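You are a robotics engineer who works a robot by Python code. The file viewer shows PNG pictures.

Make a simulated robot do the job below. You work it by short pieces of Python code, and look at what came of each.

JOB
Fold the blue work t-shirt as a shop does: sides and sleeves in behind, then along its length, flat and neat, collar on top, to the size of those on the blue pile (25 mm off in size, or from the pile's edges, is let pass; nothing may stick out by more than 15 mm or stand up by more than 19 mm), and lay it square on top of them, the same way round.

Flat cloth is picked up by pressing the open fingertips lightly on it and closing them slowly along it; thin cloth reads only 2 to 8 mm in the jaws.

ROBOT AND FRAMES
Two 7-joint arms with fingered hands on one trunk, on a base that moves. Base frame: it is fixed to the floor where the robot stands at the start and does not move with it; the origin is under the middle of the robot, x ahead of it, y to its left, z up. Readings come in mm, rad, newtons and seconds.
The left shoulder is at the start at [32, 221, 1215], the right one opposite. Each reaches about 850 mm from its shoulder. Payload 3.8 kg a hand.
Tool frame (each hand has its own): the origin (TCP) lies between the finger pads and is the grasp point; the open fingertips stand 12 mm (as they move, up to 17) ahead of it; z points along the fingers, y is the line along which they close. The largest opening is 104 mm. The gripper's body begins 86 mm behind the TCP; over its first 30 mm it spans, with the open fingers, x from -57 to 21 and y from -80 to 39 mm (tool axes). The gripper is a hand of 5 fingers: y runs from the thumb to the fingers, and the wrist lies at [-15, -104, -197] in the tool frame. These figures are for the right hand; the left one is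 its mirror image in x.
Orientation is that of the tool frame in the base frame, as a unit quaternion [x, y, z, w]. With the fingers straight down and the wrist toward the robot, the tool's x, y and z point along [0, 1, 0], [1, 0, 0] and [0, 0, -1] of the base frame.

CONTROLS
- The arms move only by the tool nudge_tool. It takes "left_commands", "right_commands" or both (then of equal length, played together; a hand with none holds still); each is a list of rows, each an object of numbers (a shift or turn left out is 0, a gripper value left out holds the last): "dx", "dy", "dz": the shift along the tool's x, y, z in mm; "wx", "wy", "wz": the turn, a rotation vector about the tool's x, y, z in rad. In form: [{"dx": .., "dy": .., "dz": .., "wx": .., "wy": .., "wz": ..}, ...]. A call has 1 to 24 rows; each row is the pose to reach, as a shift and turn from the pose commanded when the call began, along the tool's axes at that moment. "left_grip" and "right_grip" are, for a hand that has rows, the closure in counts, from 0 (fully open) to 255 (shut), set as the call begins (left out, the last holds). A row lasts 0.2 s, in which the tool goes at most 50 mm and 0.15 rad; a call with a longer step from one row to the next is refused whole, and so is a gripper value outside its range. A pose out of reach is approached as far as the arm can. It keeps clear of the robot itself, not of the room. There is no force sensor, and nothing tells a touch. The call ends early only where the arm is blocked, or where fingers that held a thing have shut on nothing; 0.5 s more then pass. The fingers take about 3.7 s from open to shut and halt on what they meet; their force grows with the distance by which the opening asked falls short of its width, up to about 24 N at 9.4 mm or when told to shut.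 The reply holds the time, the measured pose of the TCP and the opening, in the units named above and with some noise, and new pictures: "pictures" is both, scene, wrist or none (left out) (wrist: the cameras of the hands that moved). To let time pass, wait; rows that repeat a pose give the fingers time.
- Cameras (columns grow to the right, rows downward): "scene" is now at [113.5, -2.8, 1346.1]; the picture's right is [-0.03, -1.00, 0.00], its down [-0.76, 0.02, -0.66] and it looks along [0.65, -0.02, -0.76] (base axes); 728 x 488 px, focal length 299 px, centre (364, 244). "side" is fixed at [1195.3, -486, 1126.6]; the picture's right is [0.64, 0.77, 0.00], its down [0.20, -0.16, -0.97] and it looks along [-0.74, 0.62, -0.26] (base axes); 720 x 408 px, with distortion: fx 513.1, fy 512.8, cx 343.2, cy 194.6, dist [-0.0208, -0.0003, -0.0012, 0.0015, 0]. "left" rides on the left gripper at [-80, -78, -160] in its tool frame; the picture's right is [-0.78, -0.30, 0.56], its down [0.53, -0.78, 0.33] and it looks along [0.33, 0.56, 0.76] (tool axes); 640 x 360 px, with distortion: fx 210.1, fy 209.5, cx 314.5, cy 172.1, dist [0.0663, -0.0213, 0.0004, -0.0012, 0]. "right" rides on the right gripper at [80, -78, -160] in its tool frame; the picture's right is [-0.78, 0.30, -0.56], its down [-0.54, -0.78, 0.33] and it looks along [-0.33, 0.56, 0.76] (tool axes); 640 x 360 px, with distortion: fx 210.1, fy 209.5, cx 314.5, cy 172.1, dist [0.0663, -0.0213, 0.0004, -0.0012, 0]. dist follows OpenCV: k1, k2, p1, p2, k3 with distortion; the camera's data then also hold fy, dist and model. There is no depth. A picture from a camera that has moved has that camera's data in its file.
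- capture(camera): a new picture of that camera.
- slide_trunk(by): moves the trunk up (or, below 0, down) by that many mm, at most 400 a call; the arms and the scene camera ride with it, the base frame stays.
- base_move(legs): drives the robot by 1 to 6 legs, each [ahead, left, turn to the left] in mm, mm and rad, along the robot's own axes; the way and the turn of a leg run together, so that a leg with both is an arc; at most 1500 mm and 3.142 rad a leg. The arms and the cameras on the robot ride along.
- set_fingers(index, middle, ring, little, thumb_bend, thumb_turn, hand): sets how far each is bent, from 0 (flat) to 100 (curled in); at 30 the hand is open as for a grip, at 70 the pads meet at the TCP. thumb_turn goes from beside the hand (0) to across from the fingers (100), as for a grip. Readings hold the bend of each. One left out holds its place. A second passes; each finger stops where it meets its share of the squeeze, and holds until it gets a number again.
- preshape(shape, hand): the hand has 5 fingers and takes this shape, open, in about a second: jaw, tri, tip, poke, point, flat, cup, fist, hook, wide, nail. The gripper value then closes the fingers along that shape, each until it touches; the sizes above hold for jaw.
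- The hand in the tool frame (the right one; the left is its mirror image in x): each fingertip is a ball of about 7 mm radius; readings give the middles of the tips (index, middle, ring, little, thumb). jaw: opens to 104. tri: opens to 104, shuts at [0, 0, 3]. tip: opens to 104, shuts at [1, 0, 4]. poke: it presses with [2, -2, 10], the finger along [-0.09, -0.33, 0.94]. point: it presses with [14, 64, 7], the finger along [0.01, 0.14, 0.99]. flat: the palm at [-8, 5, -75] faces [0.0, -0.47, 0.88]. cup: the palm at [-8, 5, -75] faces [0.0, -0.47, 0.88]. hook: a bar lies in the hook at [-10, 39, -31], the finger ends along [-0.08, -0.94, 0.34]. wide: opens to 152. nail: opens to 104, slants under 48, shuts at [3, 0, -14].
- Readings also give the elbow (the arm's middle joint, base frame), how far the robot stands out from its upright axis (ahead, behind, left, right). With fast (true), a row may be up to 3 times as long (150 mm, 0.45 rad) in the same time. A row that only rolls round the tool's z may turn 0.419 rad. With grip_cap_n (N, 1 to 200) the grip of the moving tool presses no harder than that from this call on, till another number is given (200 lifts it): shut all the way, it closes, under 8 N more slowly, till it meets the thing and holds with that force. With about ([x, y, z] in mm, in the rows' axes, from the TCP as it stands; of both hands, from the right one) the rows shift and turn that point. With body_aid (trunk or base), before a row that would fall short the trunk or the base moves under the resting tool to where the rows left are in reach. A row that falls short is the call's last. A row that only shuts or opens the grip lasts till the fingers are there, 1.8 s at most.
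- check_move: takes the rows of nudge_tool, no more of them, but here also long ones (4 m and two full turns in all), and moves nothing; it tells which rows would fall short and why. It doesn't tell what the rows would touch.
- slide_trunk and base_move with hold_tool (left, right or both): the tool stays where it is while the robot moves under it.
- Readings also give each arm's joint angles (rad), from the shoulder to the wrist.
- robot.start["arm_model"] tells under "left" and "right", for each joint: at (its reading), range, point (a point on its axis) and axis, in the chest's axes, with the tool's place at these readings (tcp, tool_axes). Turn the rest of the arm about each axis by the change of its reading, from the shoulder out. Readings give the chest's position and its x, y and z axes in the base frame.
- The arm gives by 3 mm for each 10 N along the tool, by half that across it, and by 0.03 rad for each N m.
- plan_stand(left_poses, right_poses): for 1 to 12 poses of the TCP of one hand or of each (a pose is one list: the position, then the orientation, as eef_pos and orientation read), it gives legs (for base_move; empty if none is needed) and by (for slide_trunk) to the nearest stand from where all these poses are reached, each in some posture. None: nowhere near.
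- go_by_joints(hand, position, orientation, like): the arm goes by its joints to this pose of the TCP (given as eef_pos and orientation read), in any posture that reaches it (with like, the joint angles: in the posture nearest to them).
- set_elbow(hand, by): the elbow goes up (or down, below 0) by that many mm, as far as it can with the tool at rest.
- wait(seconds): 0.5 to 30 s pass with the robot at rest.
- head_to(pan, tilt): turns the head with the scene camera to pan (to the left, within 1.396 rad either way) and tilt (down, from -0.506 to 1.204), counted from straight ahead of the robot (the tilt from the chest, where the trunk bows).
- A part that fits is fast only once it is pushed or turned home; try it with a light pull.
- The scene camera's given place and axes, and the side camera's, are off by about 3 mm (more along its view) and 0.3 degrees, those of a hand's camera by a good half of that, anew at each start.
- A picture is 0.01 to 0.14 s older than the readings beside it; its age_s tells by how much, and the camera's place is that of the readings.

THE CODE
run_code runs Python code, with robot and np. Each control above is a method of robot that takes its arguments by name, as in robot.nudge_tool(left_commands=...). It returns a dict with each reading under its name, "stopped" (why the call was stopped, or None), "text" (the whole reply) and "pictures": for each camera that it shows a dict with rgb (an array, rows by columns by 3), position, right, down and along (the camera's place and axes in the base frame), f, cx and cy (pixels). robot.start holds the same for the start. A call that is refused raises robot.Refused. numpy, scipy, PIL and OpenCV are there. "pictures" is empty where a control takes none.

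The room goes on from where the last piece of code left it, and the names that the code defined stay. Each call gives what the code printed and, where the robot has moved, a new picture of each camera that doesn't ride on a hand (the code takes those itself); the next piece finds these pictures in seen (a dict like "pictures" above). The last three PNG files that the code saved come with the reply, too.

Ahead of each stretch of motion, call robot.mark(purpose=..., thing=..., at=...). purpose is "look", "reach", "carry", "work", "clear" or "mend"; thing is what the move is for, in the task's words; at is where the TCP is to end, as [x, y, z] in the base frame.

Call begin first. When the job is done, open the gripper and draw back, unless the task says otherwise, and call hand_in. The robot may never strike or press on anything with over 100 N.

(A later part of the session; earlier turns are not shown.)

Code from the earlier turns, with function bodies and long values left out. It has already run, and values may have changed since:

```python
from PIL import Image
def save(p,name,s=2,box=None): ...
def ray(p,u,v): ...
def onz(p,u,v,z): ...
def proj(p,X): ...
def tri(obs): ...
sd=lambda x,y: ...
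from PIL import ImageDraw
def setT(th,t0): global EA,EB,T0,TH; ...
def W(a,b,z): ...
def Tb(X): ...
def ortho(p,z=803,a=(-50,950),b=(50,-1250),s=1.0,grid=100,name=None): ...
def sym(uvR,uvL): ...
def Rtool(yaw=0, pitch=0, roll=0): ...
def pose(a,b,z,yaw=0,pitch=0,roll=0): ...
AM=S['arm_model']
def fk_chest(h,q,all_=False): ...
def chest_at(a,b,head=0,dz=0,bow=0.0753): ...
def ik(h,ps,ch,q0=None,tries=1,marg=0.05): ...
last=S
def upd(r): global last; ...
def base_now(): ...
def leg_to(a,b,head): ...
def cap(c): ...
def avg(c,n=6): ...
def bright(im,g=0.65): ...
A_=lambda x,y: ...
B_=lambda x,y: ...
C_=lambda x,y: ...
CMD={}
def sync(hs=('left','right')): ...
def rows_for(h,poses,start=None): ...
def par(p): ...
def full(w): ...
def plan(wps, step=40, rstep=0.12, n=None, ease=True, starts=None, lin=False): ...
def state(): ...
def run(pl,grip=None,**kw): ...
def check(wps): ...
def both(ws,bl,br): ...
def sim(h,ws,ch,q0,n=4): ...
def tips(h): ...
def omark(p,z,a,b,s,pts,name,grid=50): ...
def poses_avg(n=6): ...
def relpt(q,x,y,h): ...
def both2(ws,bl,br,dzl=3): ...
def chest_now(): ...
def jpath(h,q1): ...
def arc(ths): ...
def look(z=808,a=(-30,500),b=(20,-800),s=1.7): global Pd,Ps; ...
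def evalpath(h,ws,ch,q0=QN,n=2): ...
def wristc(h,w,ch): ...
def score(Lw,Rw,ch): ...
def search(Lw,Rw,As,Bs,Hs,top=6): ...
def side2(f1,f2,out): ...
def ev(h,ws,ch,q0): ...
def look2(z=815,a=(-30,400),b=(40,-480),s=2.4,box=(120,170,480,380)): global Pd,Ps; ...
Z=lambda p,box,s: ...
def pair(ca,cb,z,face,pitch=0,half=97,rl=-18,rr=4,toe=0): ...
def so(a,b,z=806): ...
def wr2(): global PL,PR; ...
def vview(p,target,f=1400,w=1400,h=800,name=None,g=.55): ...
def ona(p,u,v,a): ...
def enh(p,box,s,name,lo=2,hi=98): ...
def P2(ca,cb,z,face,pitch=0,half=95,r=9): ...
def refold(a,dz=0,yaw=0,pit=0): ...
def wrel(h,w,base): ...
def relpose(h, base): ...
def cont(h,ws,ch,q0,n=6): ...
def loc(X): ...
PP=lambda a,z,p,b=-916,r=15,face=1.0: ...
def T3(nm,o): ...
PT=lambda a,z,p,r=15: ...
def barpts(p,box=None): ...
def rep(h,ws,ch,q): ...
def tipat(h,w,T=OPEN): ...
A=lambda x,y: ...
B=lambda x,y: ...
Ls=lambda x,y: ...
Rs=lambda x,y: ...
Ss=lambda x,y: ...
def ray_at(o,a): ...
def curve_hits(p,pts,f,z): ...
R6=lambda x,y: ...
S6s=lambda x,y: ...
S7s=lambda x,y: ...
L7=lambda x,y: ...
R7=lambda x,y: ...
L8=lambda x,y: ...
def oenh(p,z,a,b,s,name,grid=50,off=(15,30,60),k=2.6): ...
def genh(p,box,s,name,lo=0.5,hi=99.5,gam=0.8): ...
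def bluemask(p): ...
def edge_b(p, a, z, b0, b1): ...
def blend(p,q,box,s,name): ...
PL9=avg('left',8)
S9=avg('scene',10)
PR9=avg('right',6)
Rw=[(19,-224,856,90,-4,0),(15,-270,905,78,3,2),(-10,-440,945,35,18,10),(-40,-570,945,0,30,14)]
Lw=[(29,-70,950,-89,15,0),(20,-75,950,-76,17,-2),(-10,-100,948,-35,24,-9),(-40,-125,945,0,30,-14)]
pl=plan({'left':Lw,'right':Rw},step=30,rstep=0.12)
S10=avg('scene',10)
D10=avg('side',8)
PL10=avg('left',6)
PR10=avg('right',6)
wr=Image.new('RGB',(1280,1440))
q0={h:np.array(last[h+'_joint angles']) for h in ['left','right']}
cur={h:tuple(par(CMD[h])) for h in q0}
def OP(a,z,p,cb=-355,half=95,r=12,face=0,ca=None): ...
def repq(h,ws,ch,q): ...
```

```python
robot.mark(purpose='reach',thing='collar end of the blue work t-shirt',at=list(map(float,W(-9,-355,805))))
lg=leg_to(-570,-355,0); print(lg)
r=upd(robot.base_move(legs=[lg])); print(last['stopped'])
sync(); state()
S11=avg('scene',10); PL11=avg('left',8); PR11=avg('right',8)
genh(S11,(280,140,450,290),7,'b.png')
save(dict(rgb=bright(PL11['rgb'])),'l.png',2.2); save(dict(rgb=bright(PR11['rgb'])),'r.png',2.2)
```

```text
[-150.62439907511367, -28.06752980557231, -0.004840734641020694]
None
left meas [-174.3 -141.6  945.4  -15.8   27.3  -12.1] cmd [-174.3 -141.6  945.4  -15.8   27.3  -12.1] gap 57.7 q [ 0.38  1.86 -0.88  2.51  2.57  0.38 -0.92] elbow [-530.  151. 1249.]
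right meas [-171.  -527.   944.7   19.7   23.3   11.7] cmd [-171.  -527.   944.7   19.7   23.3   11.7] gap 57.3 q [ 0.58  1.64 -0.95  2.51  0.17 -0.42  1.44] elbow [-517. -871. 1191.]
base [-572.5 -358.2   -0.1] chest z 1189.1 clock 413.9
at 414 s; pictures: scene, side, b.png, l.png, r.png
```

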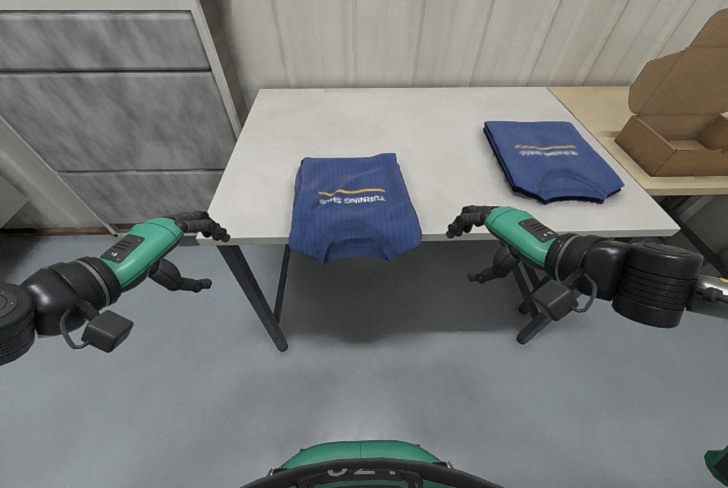

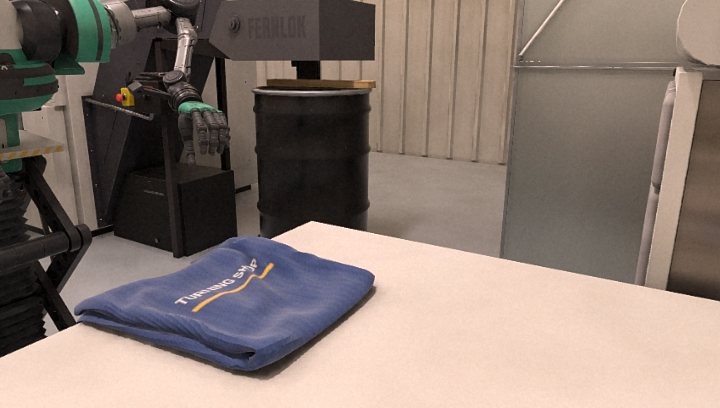

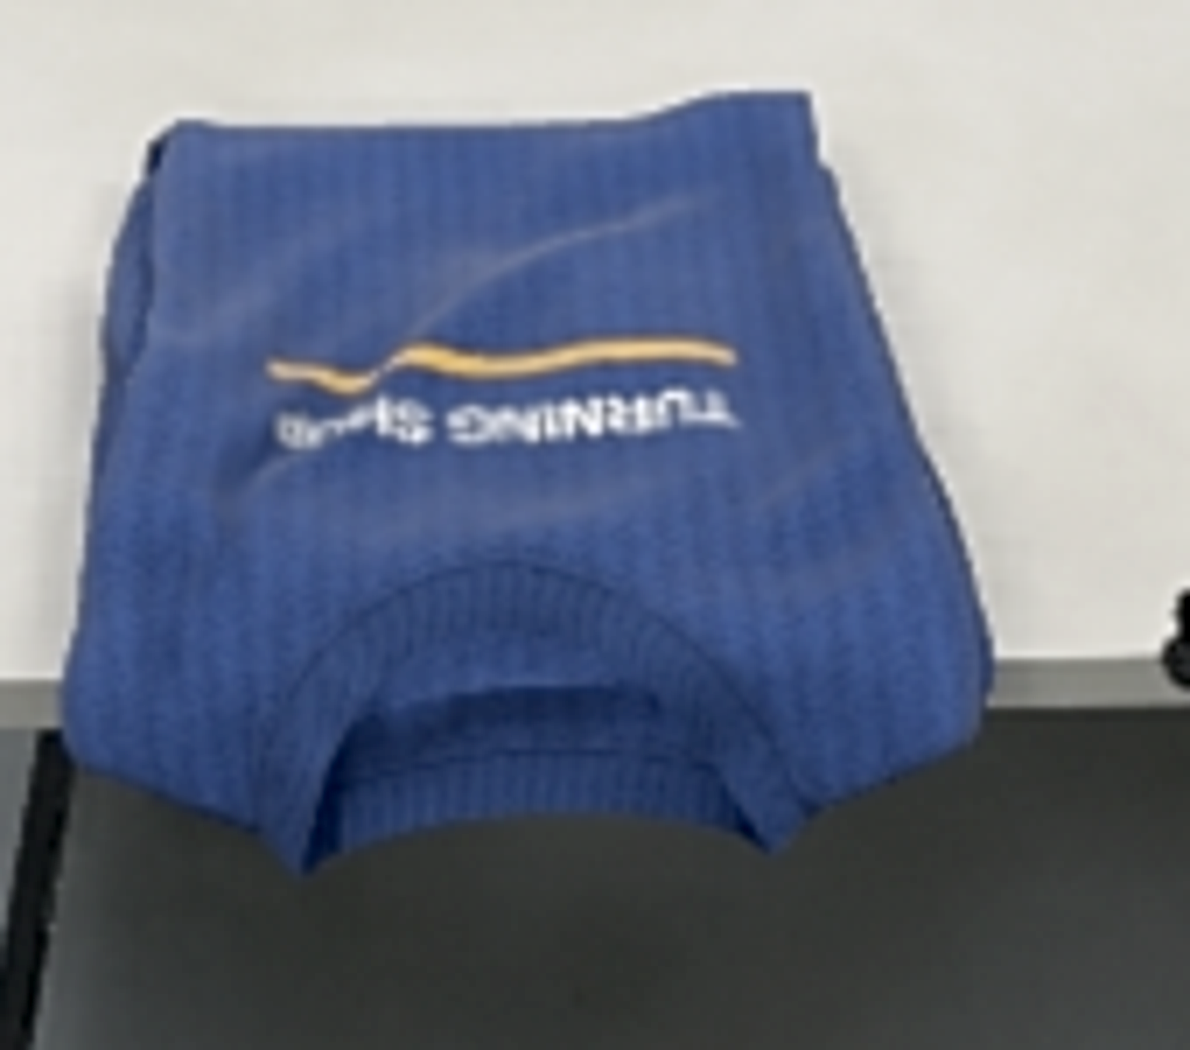

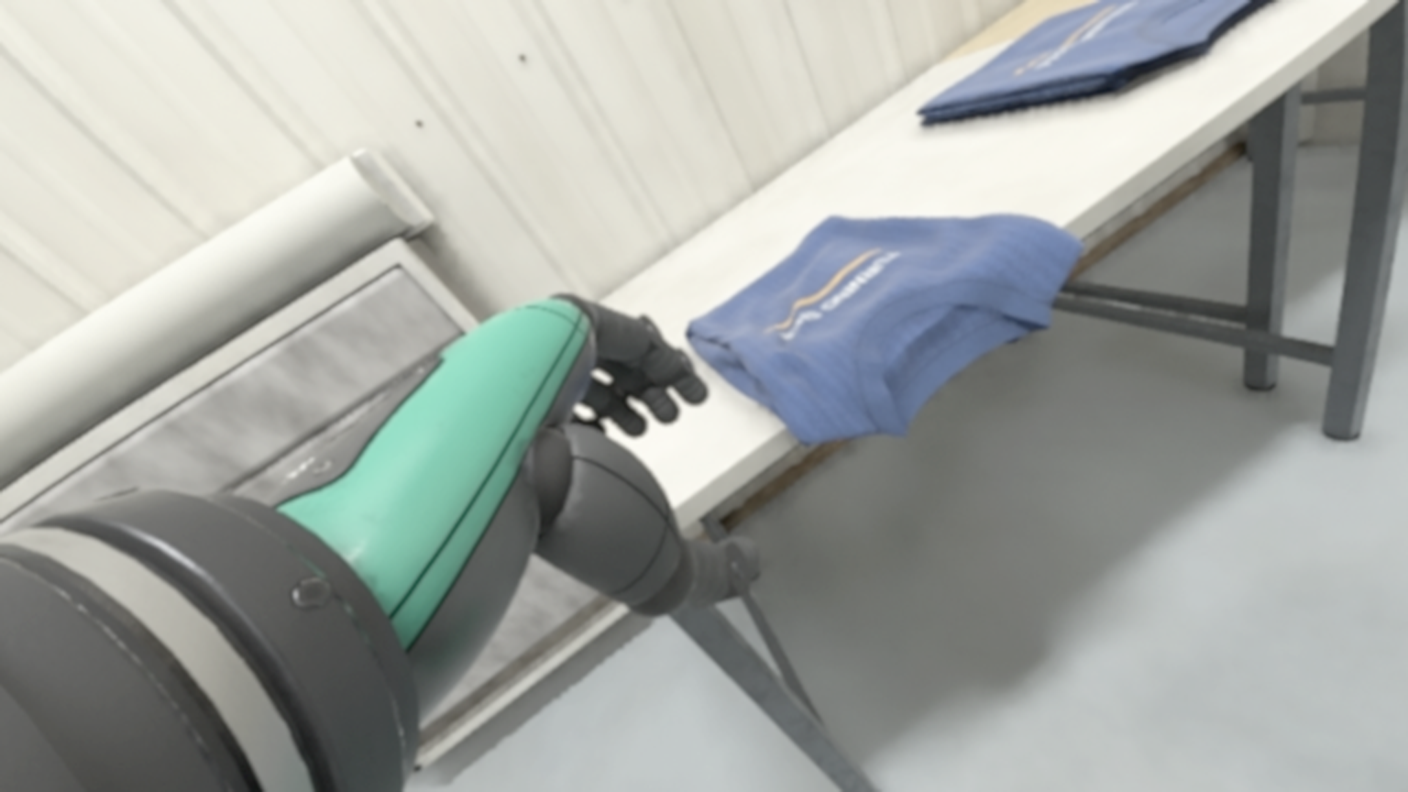

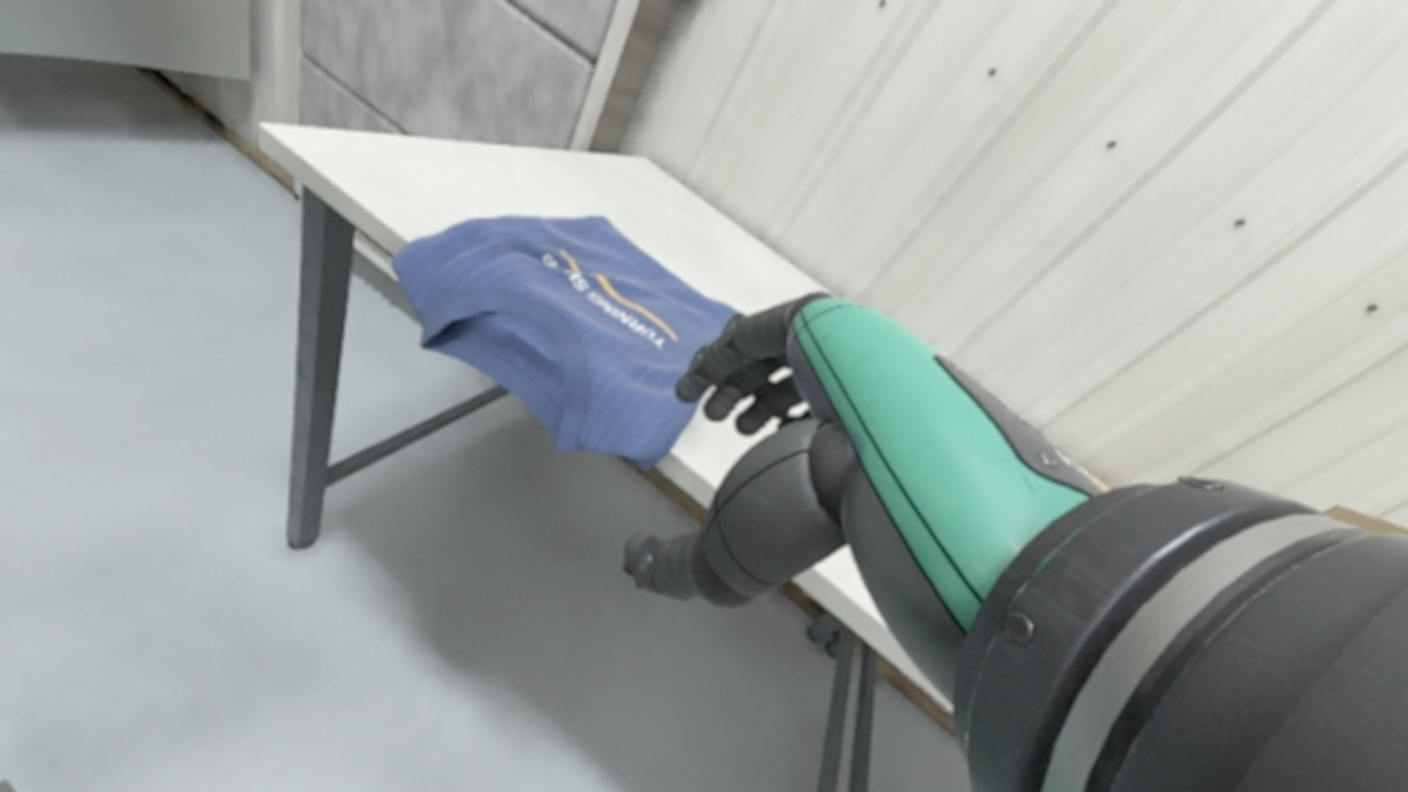

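```python
S11s=lambda x,y:(S11,280+x/7-0.5,140+y/7-0.5); l11=lambda x,y:(PL11,x/2.2-0.5,y/2.2-0.5); r11=lambda x,y:(PR11,x/2.2-0.5,y/2.2-0.5)
l10=lambda x,y:(PL10,x/2-0.5,y/2-0.5); r10=lambda x,y:(PR10,x/2-0.5,(y-720)/2-0.5)
T3('tip L',[l11(902,436),r11(421,347),l10(1053,485),r10(204,1132)]); T3('tip L sc',[S11s(303,876),l10(1053,485),r10(204,1132)])
T3('tip R',[l11(1049,325),r11(559,453),l10(1242,331),r10(384,1283)]); T3('tip R sc',[S11s(778,857),l10(1242,331),r10(384,1283)])
T3('sh L',[l11(806,443),r11(393,260),l10(902,490),r10(168,1020)])
T3('sh R',[l11(1083,241),r11(648,467),r10(497,1300)])
T3('rib L',[l10(1005,477),r10(212,1100),S11s(252,822)])
T3('rib R',[l10(1243,300),r10(420,1282),S11s(822,803)])
q0={h:np.array(last[h+'_joint angles']) for h in ['left','right']}
cur={h:tuple(par(CMD[h])) for h in q0}
ch=chest_now()
def seqs(P=80,ba=-370,PH=80):
    d=-572.5-ba
    return [OP(-120,880,45,half=130),OP(-95,800,P-8,half=100),OP(-30,785,P),OP(-9,810,P),OP(-30,830,P),OP(20,980,PH),OP(70,1140,PH),
            OP(430+d,1140,PH),OP(430+d,1110,PH),OP(300+d,990,(PH+55)/2),OP(150+d,862,55),OP(60+d,875,55),OP(20+d,930,45,half=130)]
for PH in (80,70,60):
    seq=seqs(80,-370,PH)
    for k,h in enumerate(('left','right')):
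        s,Q=repq(h,[cur[h]]+[w[k] for w in seq],ch,q0[h]); print(PH,h,s)
        if PH==80: print(np.round(Q[5::6],2))
    check({'left':[w[0] for w in seq],'right':[w[1] for w in seq]})
```

```text
tip L [ -61.  -286.9  770.3] [[-0.7, -0.8], [0.5, 0.3], [-2.1, -0.5], [-3.4, 1.8]]
tip L sc [ -60.  -286.1  772.5] [[1.0, 0.6], [-3.8, -1.7], [-2.9, -0.0]]
tip R [ -60.  -438.3  776. ] [[-2.0, -0.4], [0.4, 0.2], [-2.2, -1.1], [-3.8, 4.3]]
tip R sc [ -58.8 -436.4  777. ] [[0.9, -0.1], [-4.5, -1.1], [-3.8, 2.0]]
sh L [ -37.8 -217.8  803.9] [[-1.7, -0.7], [0.4, 1.3], [2.3, 1.1], [-0.4, -0.9]]
sh R [ -42.8 -500.6  812.5] [[-2.3, 0.2], [-0.2, -1.8], [-0.3, 6.1]]
rib L [ -46.7 -270.6  781.5] [[-3.6, -1.9], [-2.1, -1.0], [1.2, 1.3]]
rib R [ -49.9 -451.4  788.5] [[-5.7, -2.1], [-3.7, 0.5], [1.4, 1.1]]
80 left e173 m0.05 j4@0
[[-1.1   2.52  0.25  2.34  2.6   1.47 -0.46]
 [-1.1   2.52  0.22  2.21  2.41  1.36 -0.45]
 [-1.1   2.52  0.25  2.08  2.36  1.26 -0.43]
 [-1.1   2.52  0.29  2.03  2.36  1.24 -0.43]
 [-1.1   2.52  0.29  2.06  2.35  1.31 -0.45]
 [-1.1   2.52  0.44  2.02  2.39  1.42 -0.51]
 [-1.1   2.52  0.72  1.89  2.49  1.4  -0.63]
 [-1.1   2.52  0.87  1.52  2.48  0.88 -0.51]
 [-1.1   2.52  0.84  1.49  2.46  0.81 -0.47]
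 [-1.1   2.52  0.65  1.76  2.56  1.05 -0.5 ]
 [-1.1   2.52  0.42  2.1   2.61  1.23 -0.49]
 [-1.1   2.52  0.3   2.34  2.56  1.44 -0.53]
 [-1.1   2.52  0.24  2.46  2.54  1.63 -0.52]]
80 right e17 m0.05 j4@0
[[ 0.15  1.1  -0.84  2.33 -0.76 -0.81  1.75]
 [ 0.22  0.7  -1.08  1.69 -1.75 -1.03  2.37]
 [ 0.41  0.45 -1.16  1.18 -1.98 -1.2   2.65]
 [ 0.47  0.43 -1.15  1.15 -1.97 -1.17  2.66]
 [ 0.43  0.5  -1.12  1.31 -1.94 -1.14  2.58]
 [ 0.48  0.63 -0.97  1.68 -1.71 -0.88  2.31]
 [ 0.69  0.62 -0.8   1.86 -1.2  -0.66  1.87]
 [ 1.07  0.37 -0.88  1.2  -1.47 -0.49  2.28]
 [ 1.15  0.31 -0.99  0.97 -1.64 -0.55  2.54]
 [ 0.78  0.54 -0.93  1.53 -1.23 -0.61  2.05]
 [ 0.42  0.74 -1.02  1.89 -1.17 -0.81  1.96]
 [ 0.22  0.88 -1.08  2.13 -1.26 -0.98  1.94]
 [-0.03  1.07 -0.83  2.46 -1.01 -0.97  1.76]]
left hand would fall short: row 13 (row 13: joint 4 at its end (1 is at the shoulder); short by 7.0 mm and 0.017 rad; the last pose is in reach with the trunk moved by 50.0 mm; with body_aid the robot looks for a place from which the rows are in reach)
right hand would fall short: row 13 (row 13: joint 4 at its end (1 is at the shoulder); short by 6.0 mm and 0.017 rad; the last pose is in reach with the trunk moved by 50.0 mm; with body_aid the robot looks for a place from which the rows are in reach)
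left fingertips at the last pose, as now bent (base frame): [[292.0, -146.0, 955.0], [289.0, -130.0, 951.0], [284.0, -113.0, 952.0], [274.0, -99.0, 960.0], [241.0, -157.0, 902.0]]
right fingertips at the last pose, as now bent (base frame): [[368.0, -381.0, 954.0], [375.0, -396.0, 951.0], [381.0, -412.0, 952.0], [382.0, -430.0, 959.0], [321.0, -402.0, 902.0]]
70 left e173 m0.05 j4@0
70 right e17 m0.05 j4@0
left hand would fall short: row 13 (row 13: joint 4 at its end (1 is at the shoulder); short by 7.0 mm and 0.017 rad; the last pose is in reach with the trunk moved by 50.0 mm; with body_aid the robot looks for a place from which the rows are in reach)
right hand would fall short: row 13 (row 13: joint 4 at its end (1 is at the shoulder); short by 6.0 mm and 0.017 rad; the last pose is in reach with the trunk moved by 50.0 mm; with body_aid the robot looks for a place from which the rows are in reach)
left fingertips at the last pose, as now bent (base frame): [[292.0, -146.0, 955.0], [289.0, -130.0, 951.0], [284.0, -113.0, 952.0], [274.0, -99.0, 960.0], [241.0, -157.0, 902.0]]
right fingertips at the last pose, as now bent (base frame): [[368.0, -381.0, 954.0], [375.0, -396.0, 951.0], [381.0, -412.0, 952.0], [382.0, -430.0, 959.0], [321.0, -402.0, 902.0]]
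60 left e173 m0.05 j4@0
60 right e17 m0.05 j4@0
left hand would fall short: row 13 (row 13: joint 4 at its end (1 is at the shoulder); short by 7.0 mm and 0.017 rad; the last pose is in reach with the trunk moved by 50.0 mm; with body_aid the robot looks for a place from which the rows are in reach)
right hand would fall short: row 13 (row 13: joint 4 at its end (1 is at the shoulder); short by 6.0 mm and 0.017 rad; the last pose is in reach with the trunk moved by 50.0 mm; with body_aid the robot looks for a place from which the rows are in reach)
left fingertips at the last pose, as now bent (base frame): [[292.0, -146.0, 955.0], [289.0, -130.0, 951.0], [284.0, -113.0, 952.0], [274.0, -99.0, 960.0], [241.0, -157.0, 902.0]]
right fingertips at the last pose, as now bent (base frame): [[368.0, -381.0, 954.0], [375.0, -396.0, 951.0], [381.0, -412.0, 952.0], [382.0, -430.0, 959.0], [321.0, -402.0, 902.0]]
at 414 s; pictures: scene, side
```

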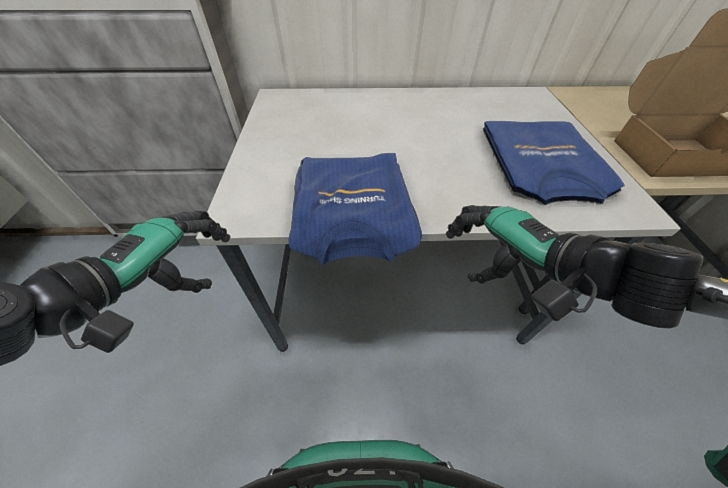

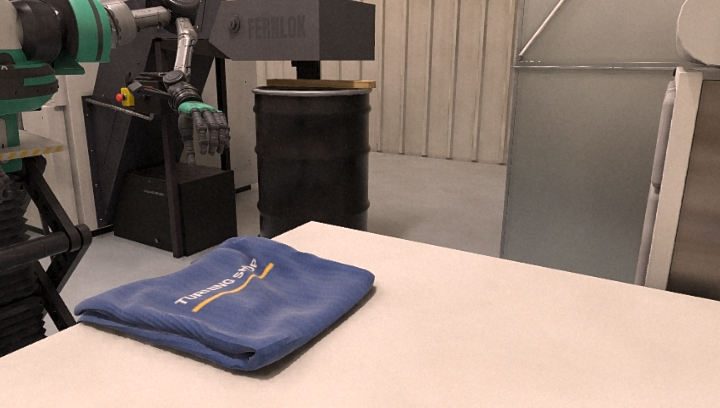

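```python
def OP(a,z,p,cb=-358,half=95,r=12,face=0):
    f=np.radians(face)
    return ((a-half*np.sin(f),cb+half*np.cos(f),z,face,p,-r),(a+half*np.sin(f),cb-half*np.cos(f),z,face,p,r))
def LR(seq): return {'left':[w[0] for w in seq],'right':[w[1] for w in seq]}
seq=[OP(-130,880,48,half=140),OP(-95,812,76,half=100),OP(-75,806,80)]
check(LR(seq))
pl=plan(LR(seq),step=30,rstep=0.1); print(len(pl['left']))
run(pl,grip=58)
state(); print(np.round(tips('left'),1).tolist()); print(np.round(tips('right'),1).tolist())
PL12=avg('left',8); PR12=avg('right',8)
save(dict(rgb=bright(PL12['rgb'])),'l.png',2.2); save(dict(rgb=bright(PR12['rgb'])),'r.png',2.2)
```

```text
every row is in reach
left fingertips at the last pose, as now bent (base frame): [[388.0, -155.0, 843.0], [386.0, -138.0, 841.0], [381.0, -122.0, 842.0], [368.0, -109.0, 846.0], [375.0, -153.0, 770.0]]
right fingertips at the last pose, as now bent (base frame): [[443.0, -323.0, 841.0], [451.0, -337.0, 840.0], [456.0, -354.0, 841.0], [454.0, -373.0, 845.0], [433.0, -332.0, 769.0]]
14
left meas [ -75.2 -263.7  806.4   -0.    80.3  -12.1] cmd [ -75. -263.  806.    0.   80.  -12.] gap 78.8 q [ 0.34  0.53 -1.16  1.35  1.17  1.24 -0.58] elbow [-457.  -10.  931.]
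right meas [ -74.6 -452.5  806.5    0.6   80.2   11.2] cmd [ -75. -453.  806.    0.   80.   12.] gap 79.6 q [ 0.44  0.56 -1.3   1.35 -1.86 -1.3   2.53] elbow [-439. -710.  942.]
base [-572.4 -358.2   -0.1] chest z 1189.8 clock 417.2
[[-64.4, -270.4, 852.2], [-61.2, -254.6, 851.8], [-61.4, -237.0, 852.7], [-72.1, -219.7, 852.8], [-80.2, -264.6, 759.0]]
[[-63.8, -446.1, 852.2], [-60.6, -462.4, 852.7], [-61.0, -479.9, 852.5], [-71.2, -497.7, 855.7], [-80.5, -452.0, 758.5]]
at 417 s; pictures: scene, side, l.png, r.png
```

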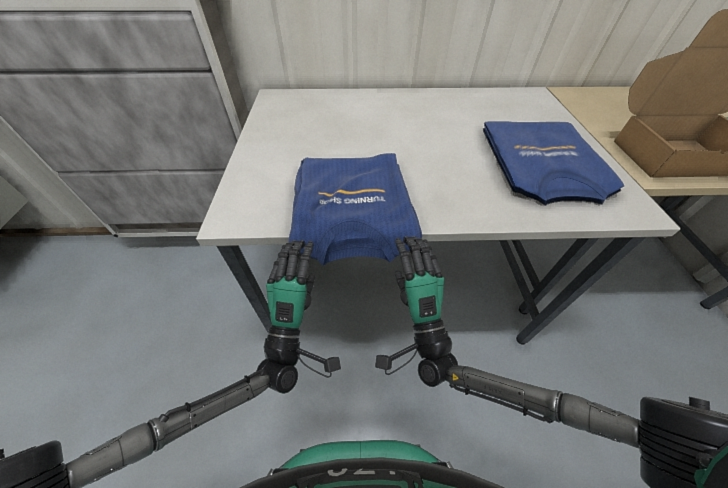

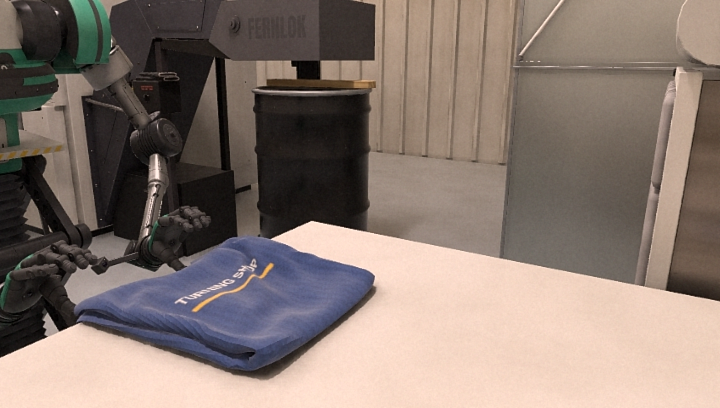

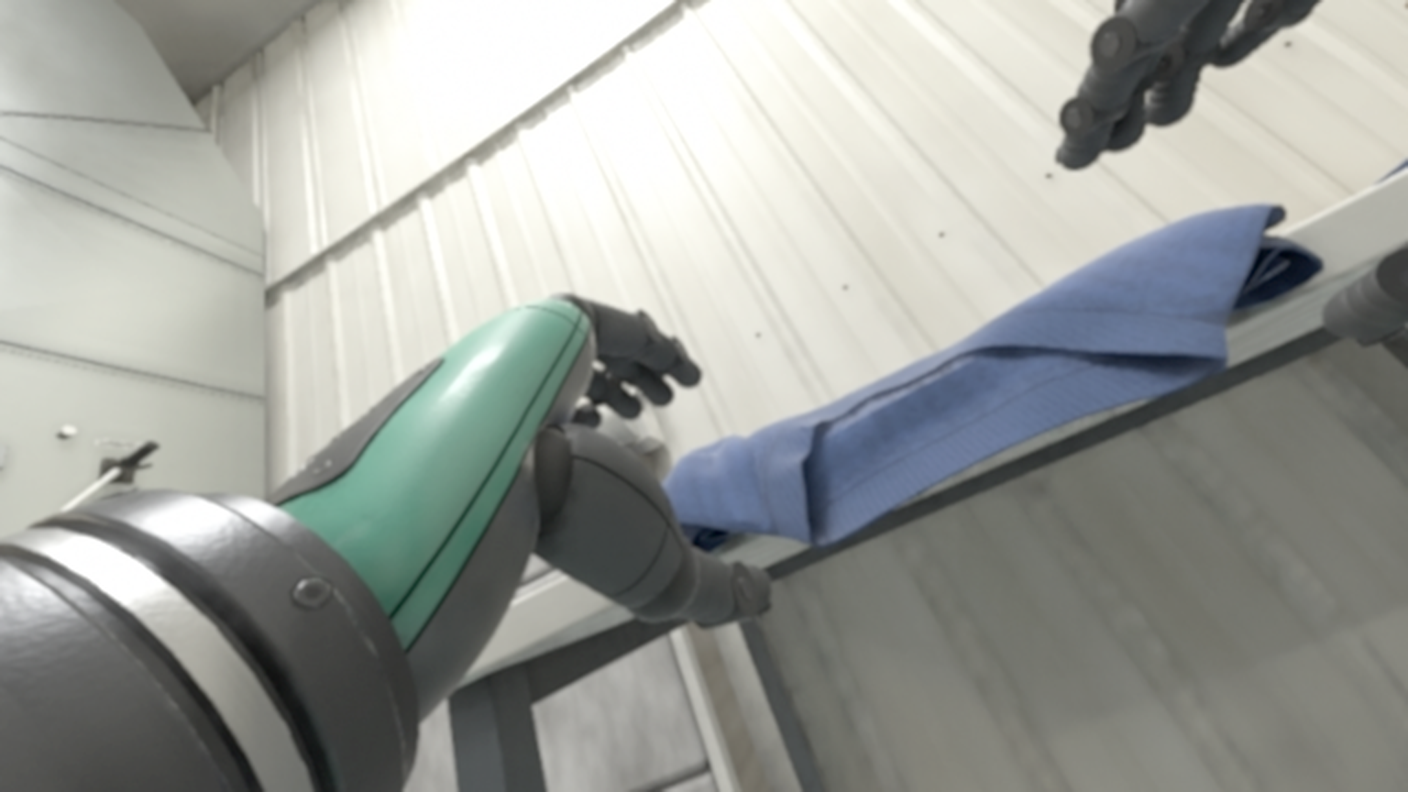

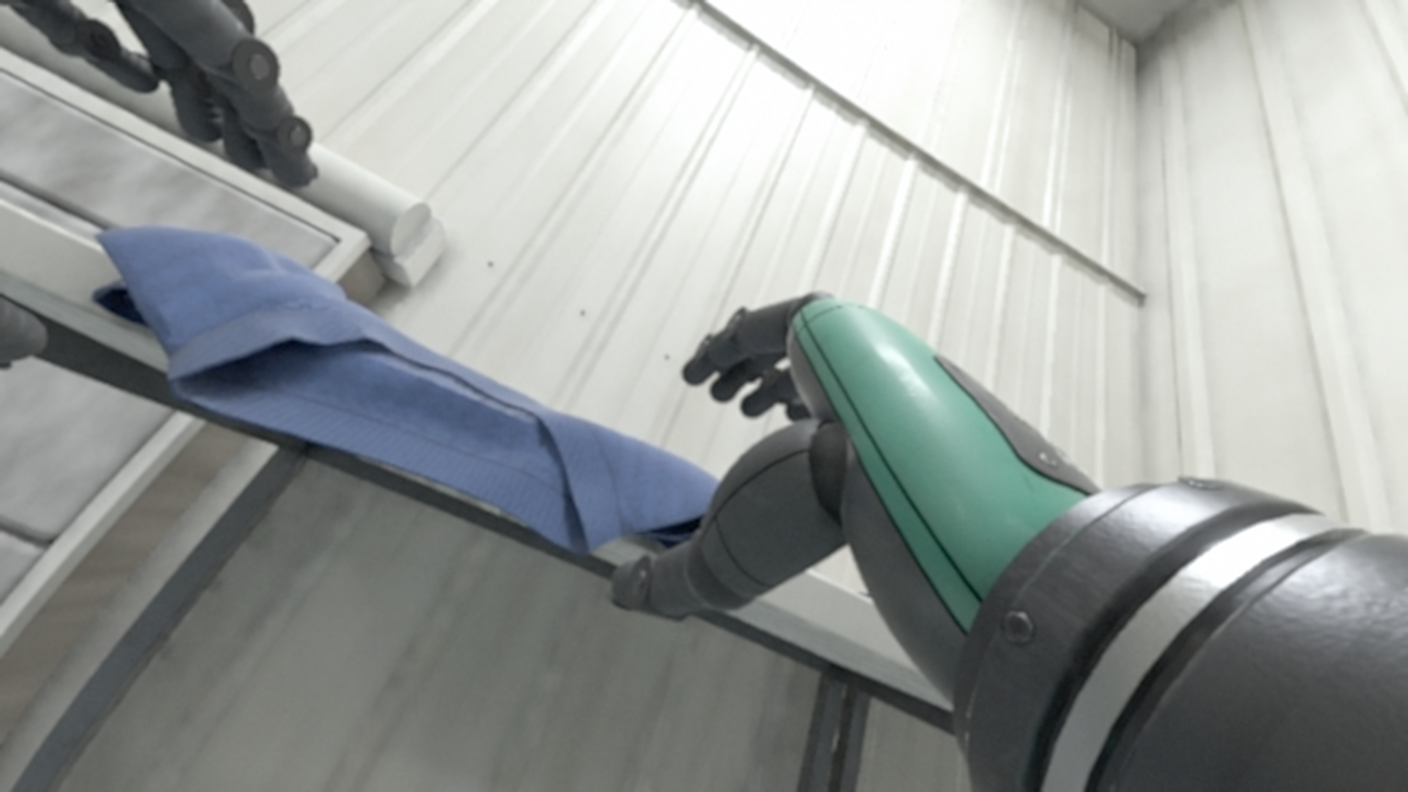

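```python
S12=avg('scene',12); D12=avg('side',8); PL12=avg('left',12); PR12=avg('right',12)
def marks(p,box,s,name,pts,gam=0.65):
    im=Image.fromarray(bright(p['rgb'],gam)).crop(box).resize((int((box[2]-box[0])*s),int((box[3]-box[1])*s)),Image.BICUBIC); d=ImageDraw.Draw(im)
    for X,c in pts:
        u,v=np.array(proj(p,W(*X))).ravel(); x=(u-box[0]+0.5)*s; y=(v-box[1]+0.5)*s
        d.ellipse([x-3,y-3,x+3,y+3],fill=c)
    im.save(name)
tp=[(t,(0,255,0)) for h in ('left','right') for t in tips(h)]
ed=lambda zs:[((0,b,z),(255,0,0)) for b in range(-100,-620,-20) for z in zs]
marks(S12,(250,215,470,320),6.5,'b.png',tp+ed((800,772)))
marks(PL12,(280,40,640,300),4,'l.png',tp+ed((805,777)))
marks(PR12,(0,50,360,310),4,'r.png',tp+ed((805,777)))
d=-572.5+370
seq=[OP(-11,806,80),OP(-11,822,80),OP(20,980,80),OP(70,1140,80),OP(430+d,1140,80),OP(430+d,1110,80),OP(300+d,990,70),OP(150+d,862,55),OP(60+d,875,55)]
check(LR(seq))
```

```text
every row is in reach
left fingertips at the last pose, as now bent (base frame): [[343.0, -170.0, 912.0], [341.0, -153.0, 910.0], [336.0, -136.0, 911.0], [321.0, -124.0, 916.0], [290.0, -181.0, 834.0]]
right fingertips at the last pose, as now bent (base frame): [[398.0, -337.0, 912.0], [406.0, -352.0, 911.0], [411.0, -369.0, 910.0], [408.0, -389.0, 918.0], [348.0, -360.0, 834.0]]
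at 417 s; pictures: scene, side, b.png, l.png, r.png
```

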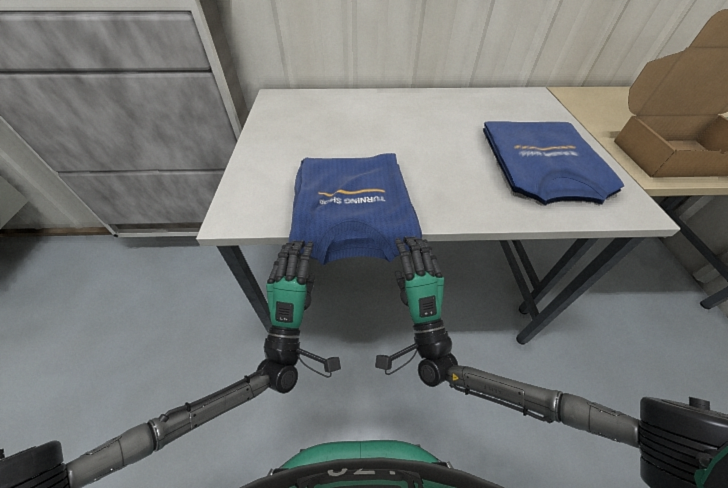

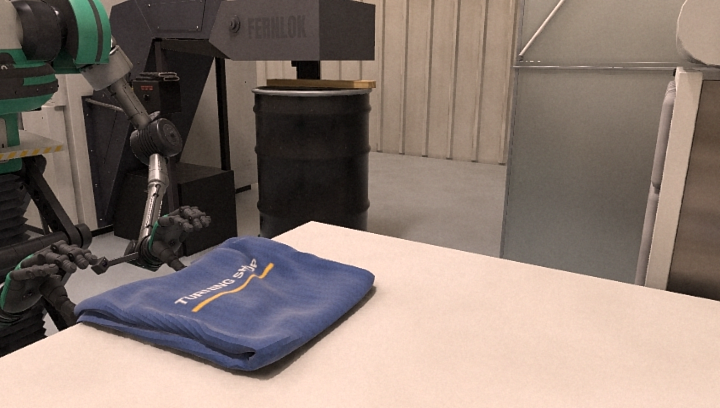

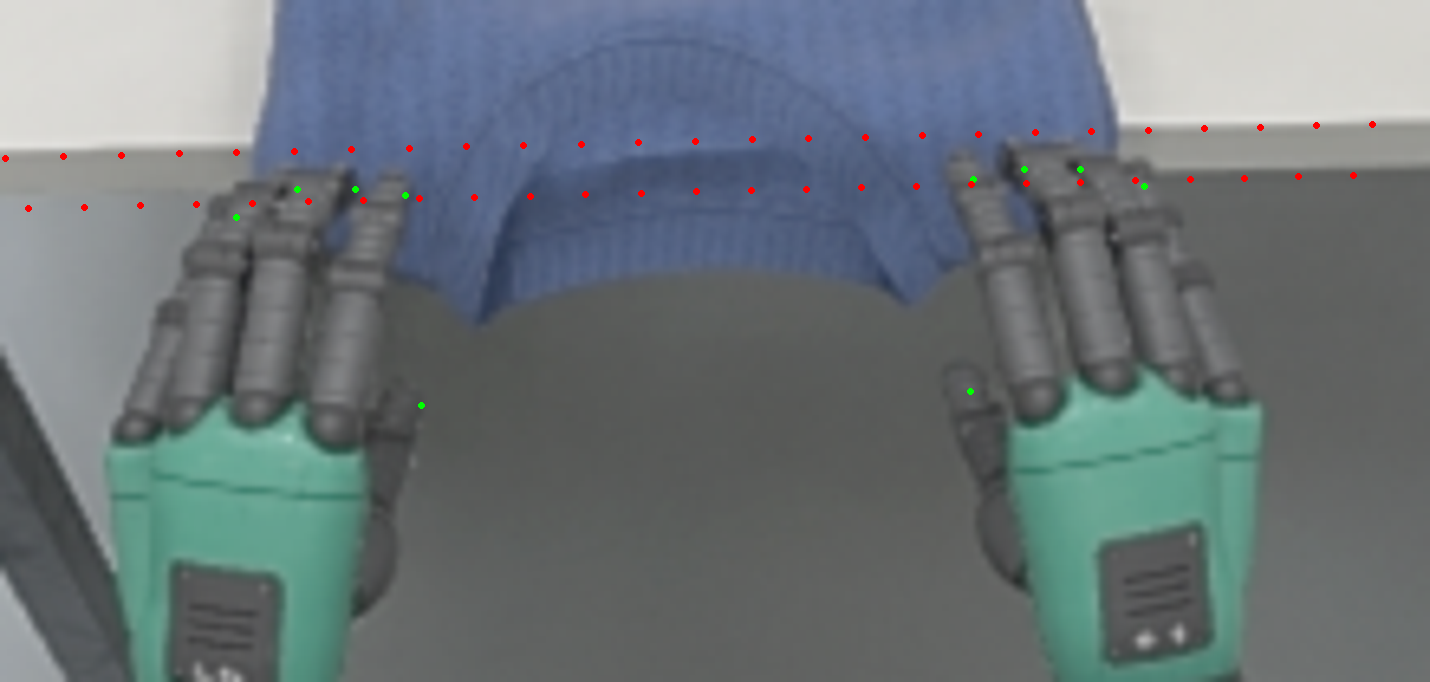

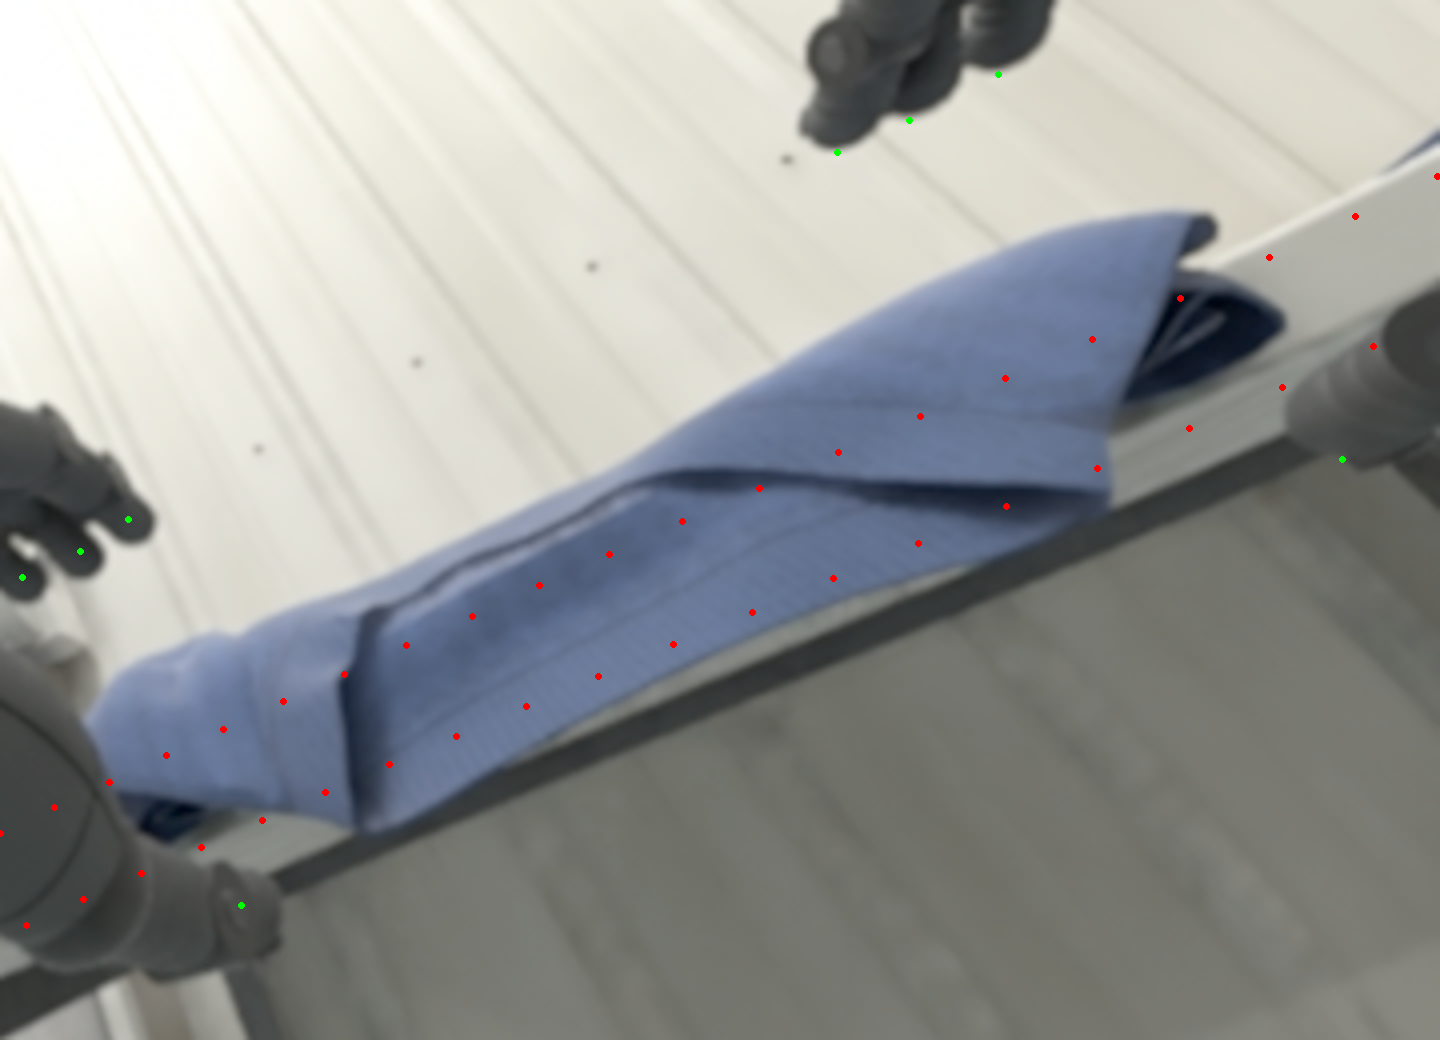

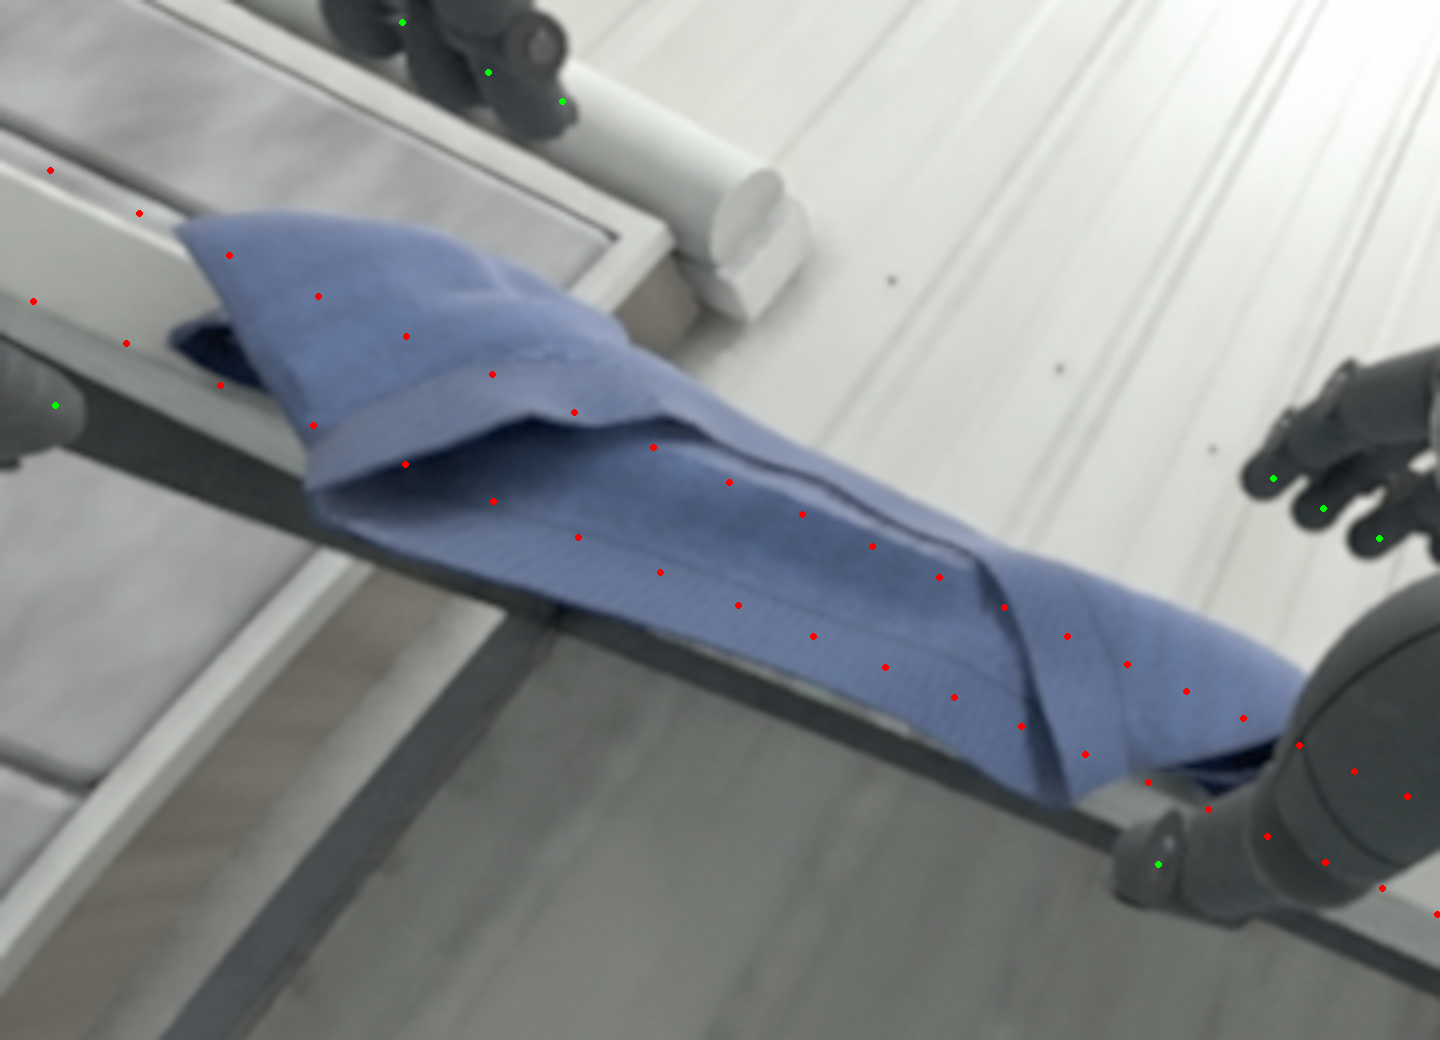

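```python
marks(D12,(0,190,330,330),4.5,'d.png',tp+ed((800,))+[((0,5,800),(0,0,255))],0.6)
marks(PL12,(190,220,350,330),8,'l.png',[((a,b,z),c) for b in range(-20,-300,-20) for a,z,c in ((-5,805,(255,0,0)),(-5,777,(255,0,0)))])
marks(PR12,(290,230,450,340),8,'r.png',[((a,b,z),c) for b in range(-420,-900,-20) for a,z,c in ((-5,805,(255,0,0)),(-5,777,(255,0,0)))])
```

```text
at 417 s; pictures: d.png, l.png, r.png
```

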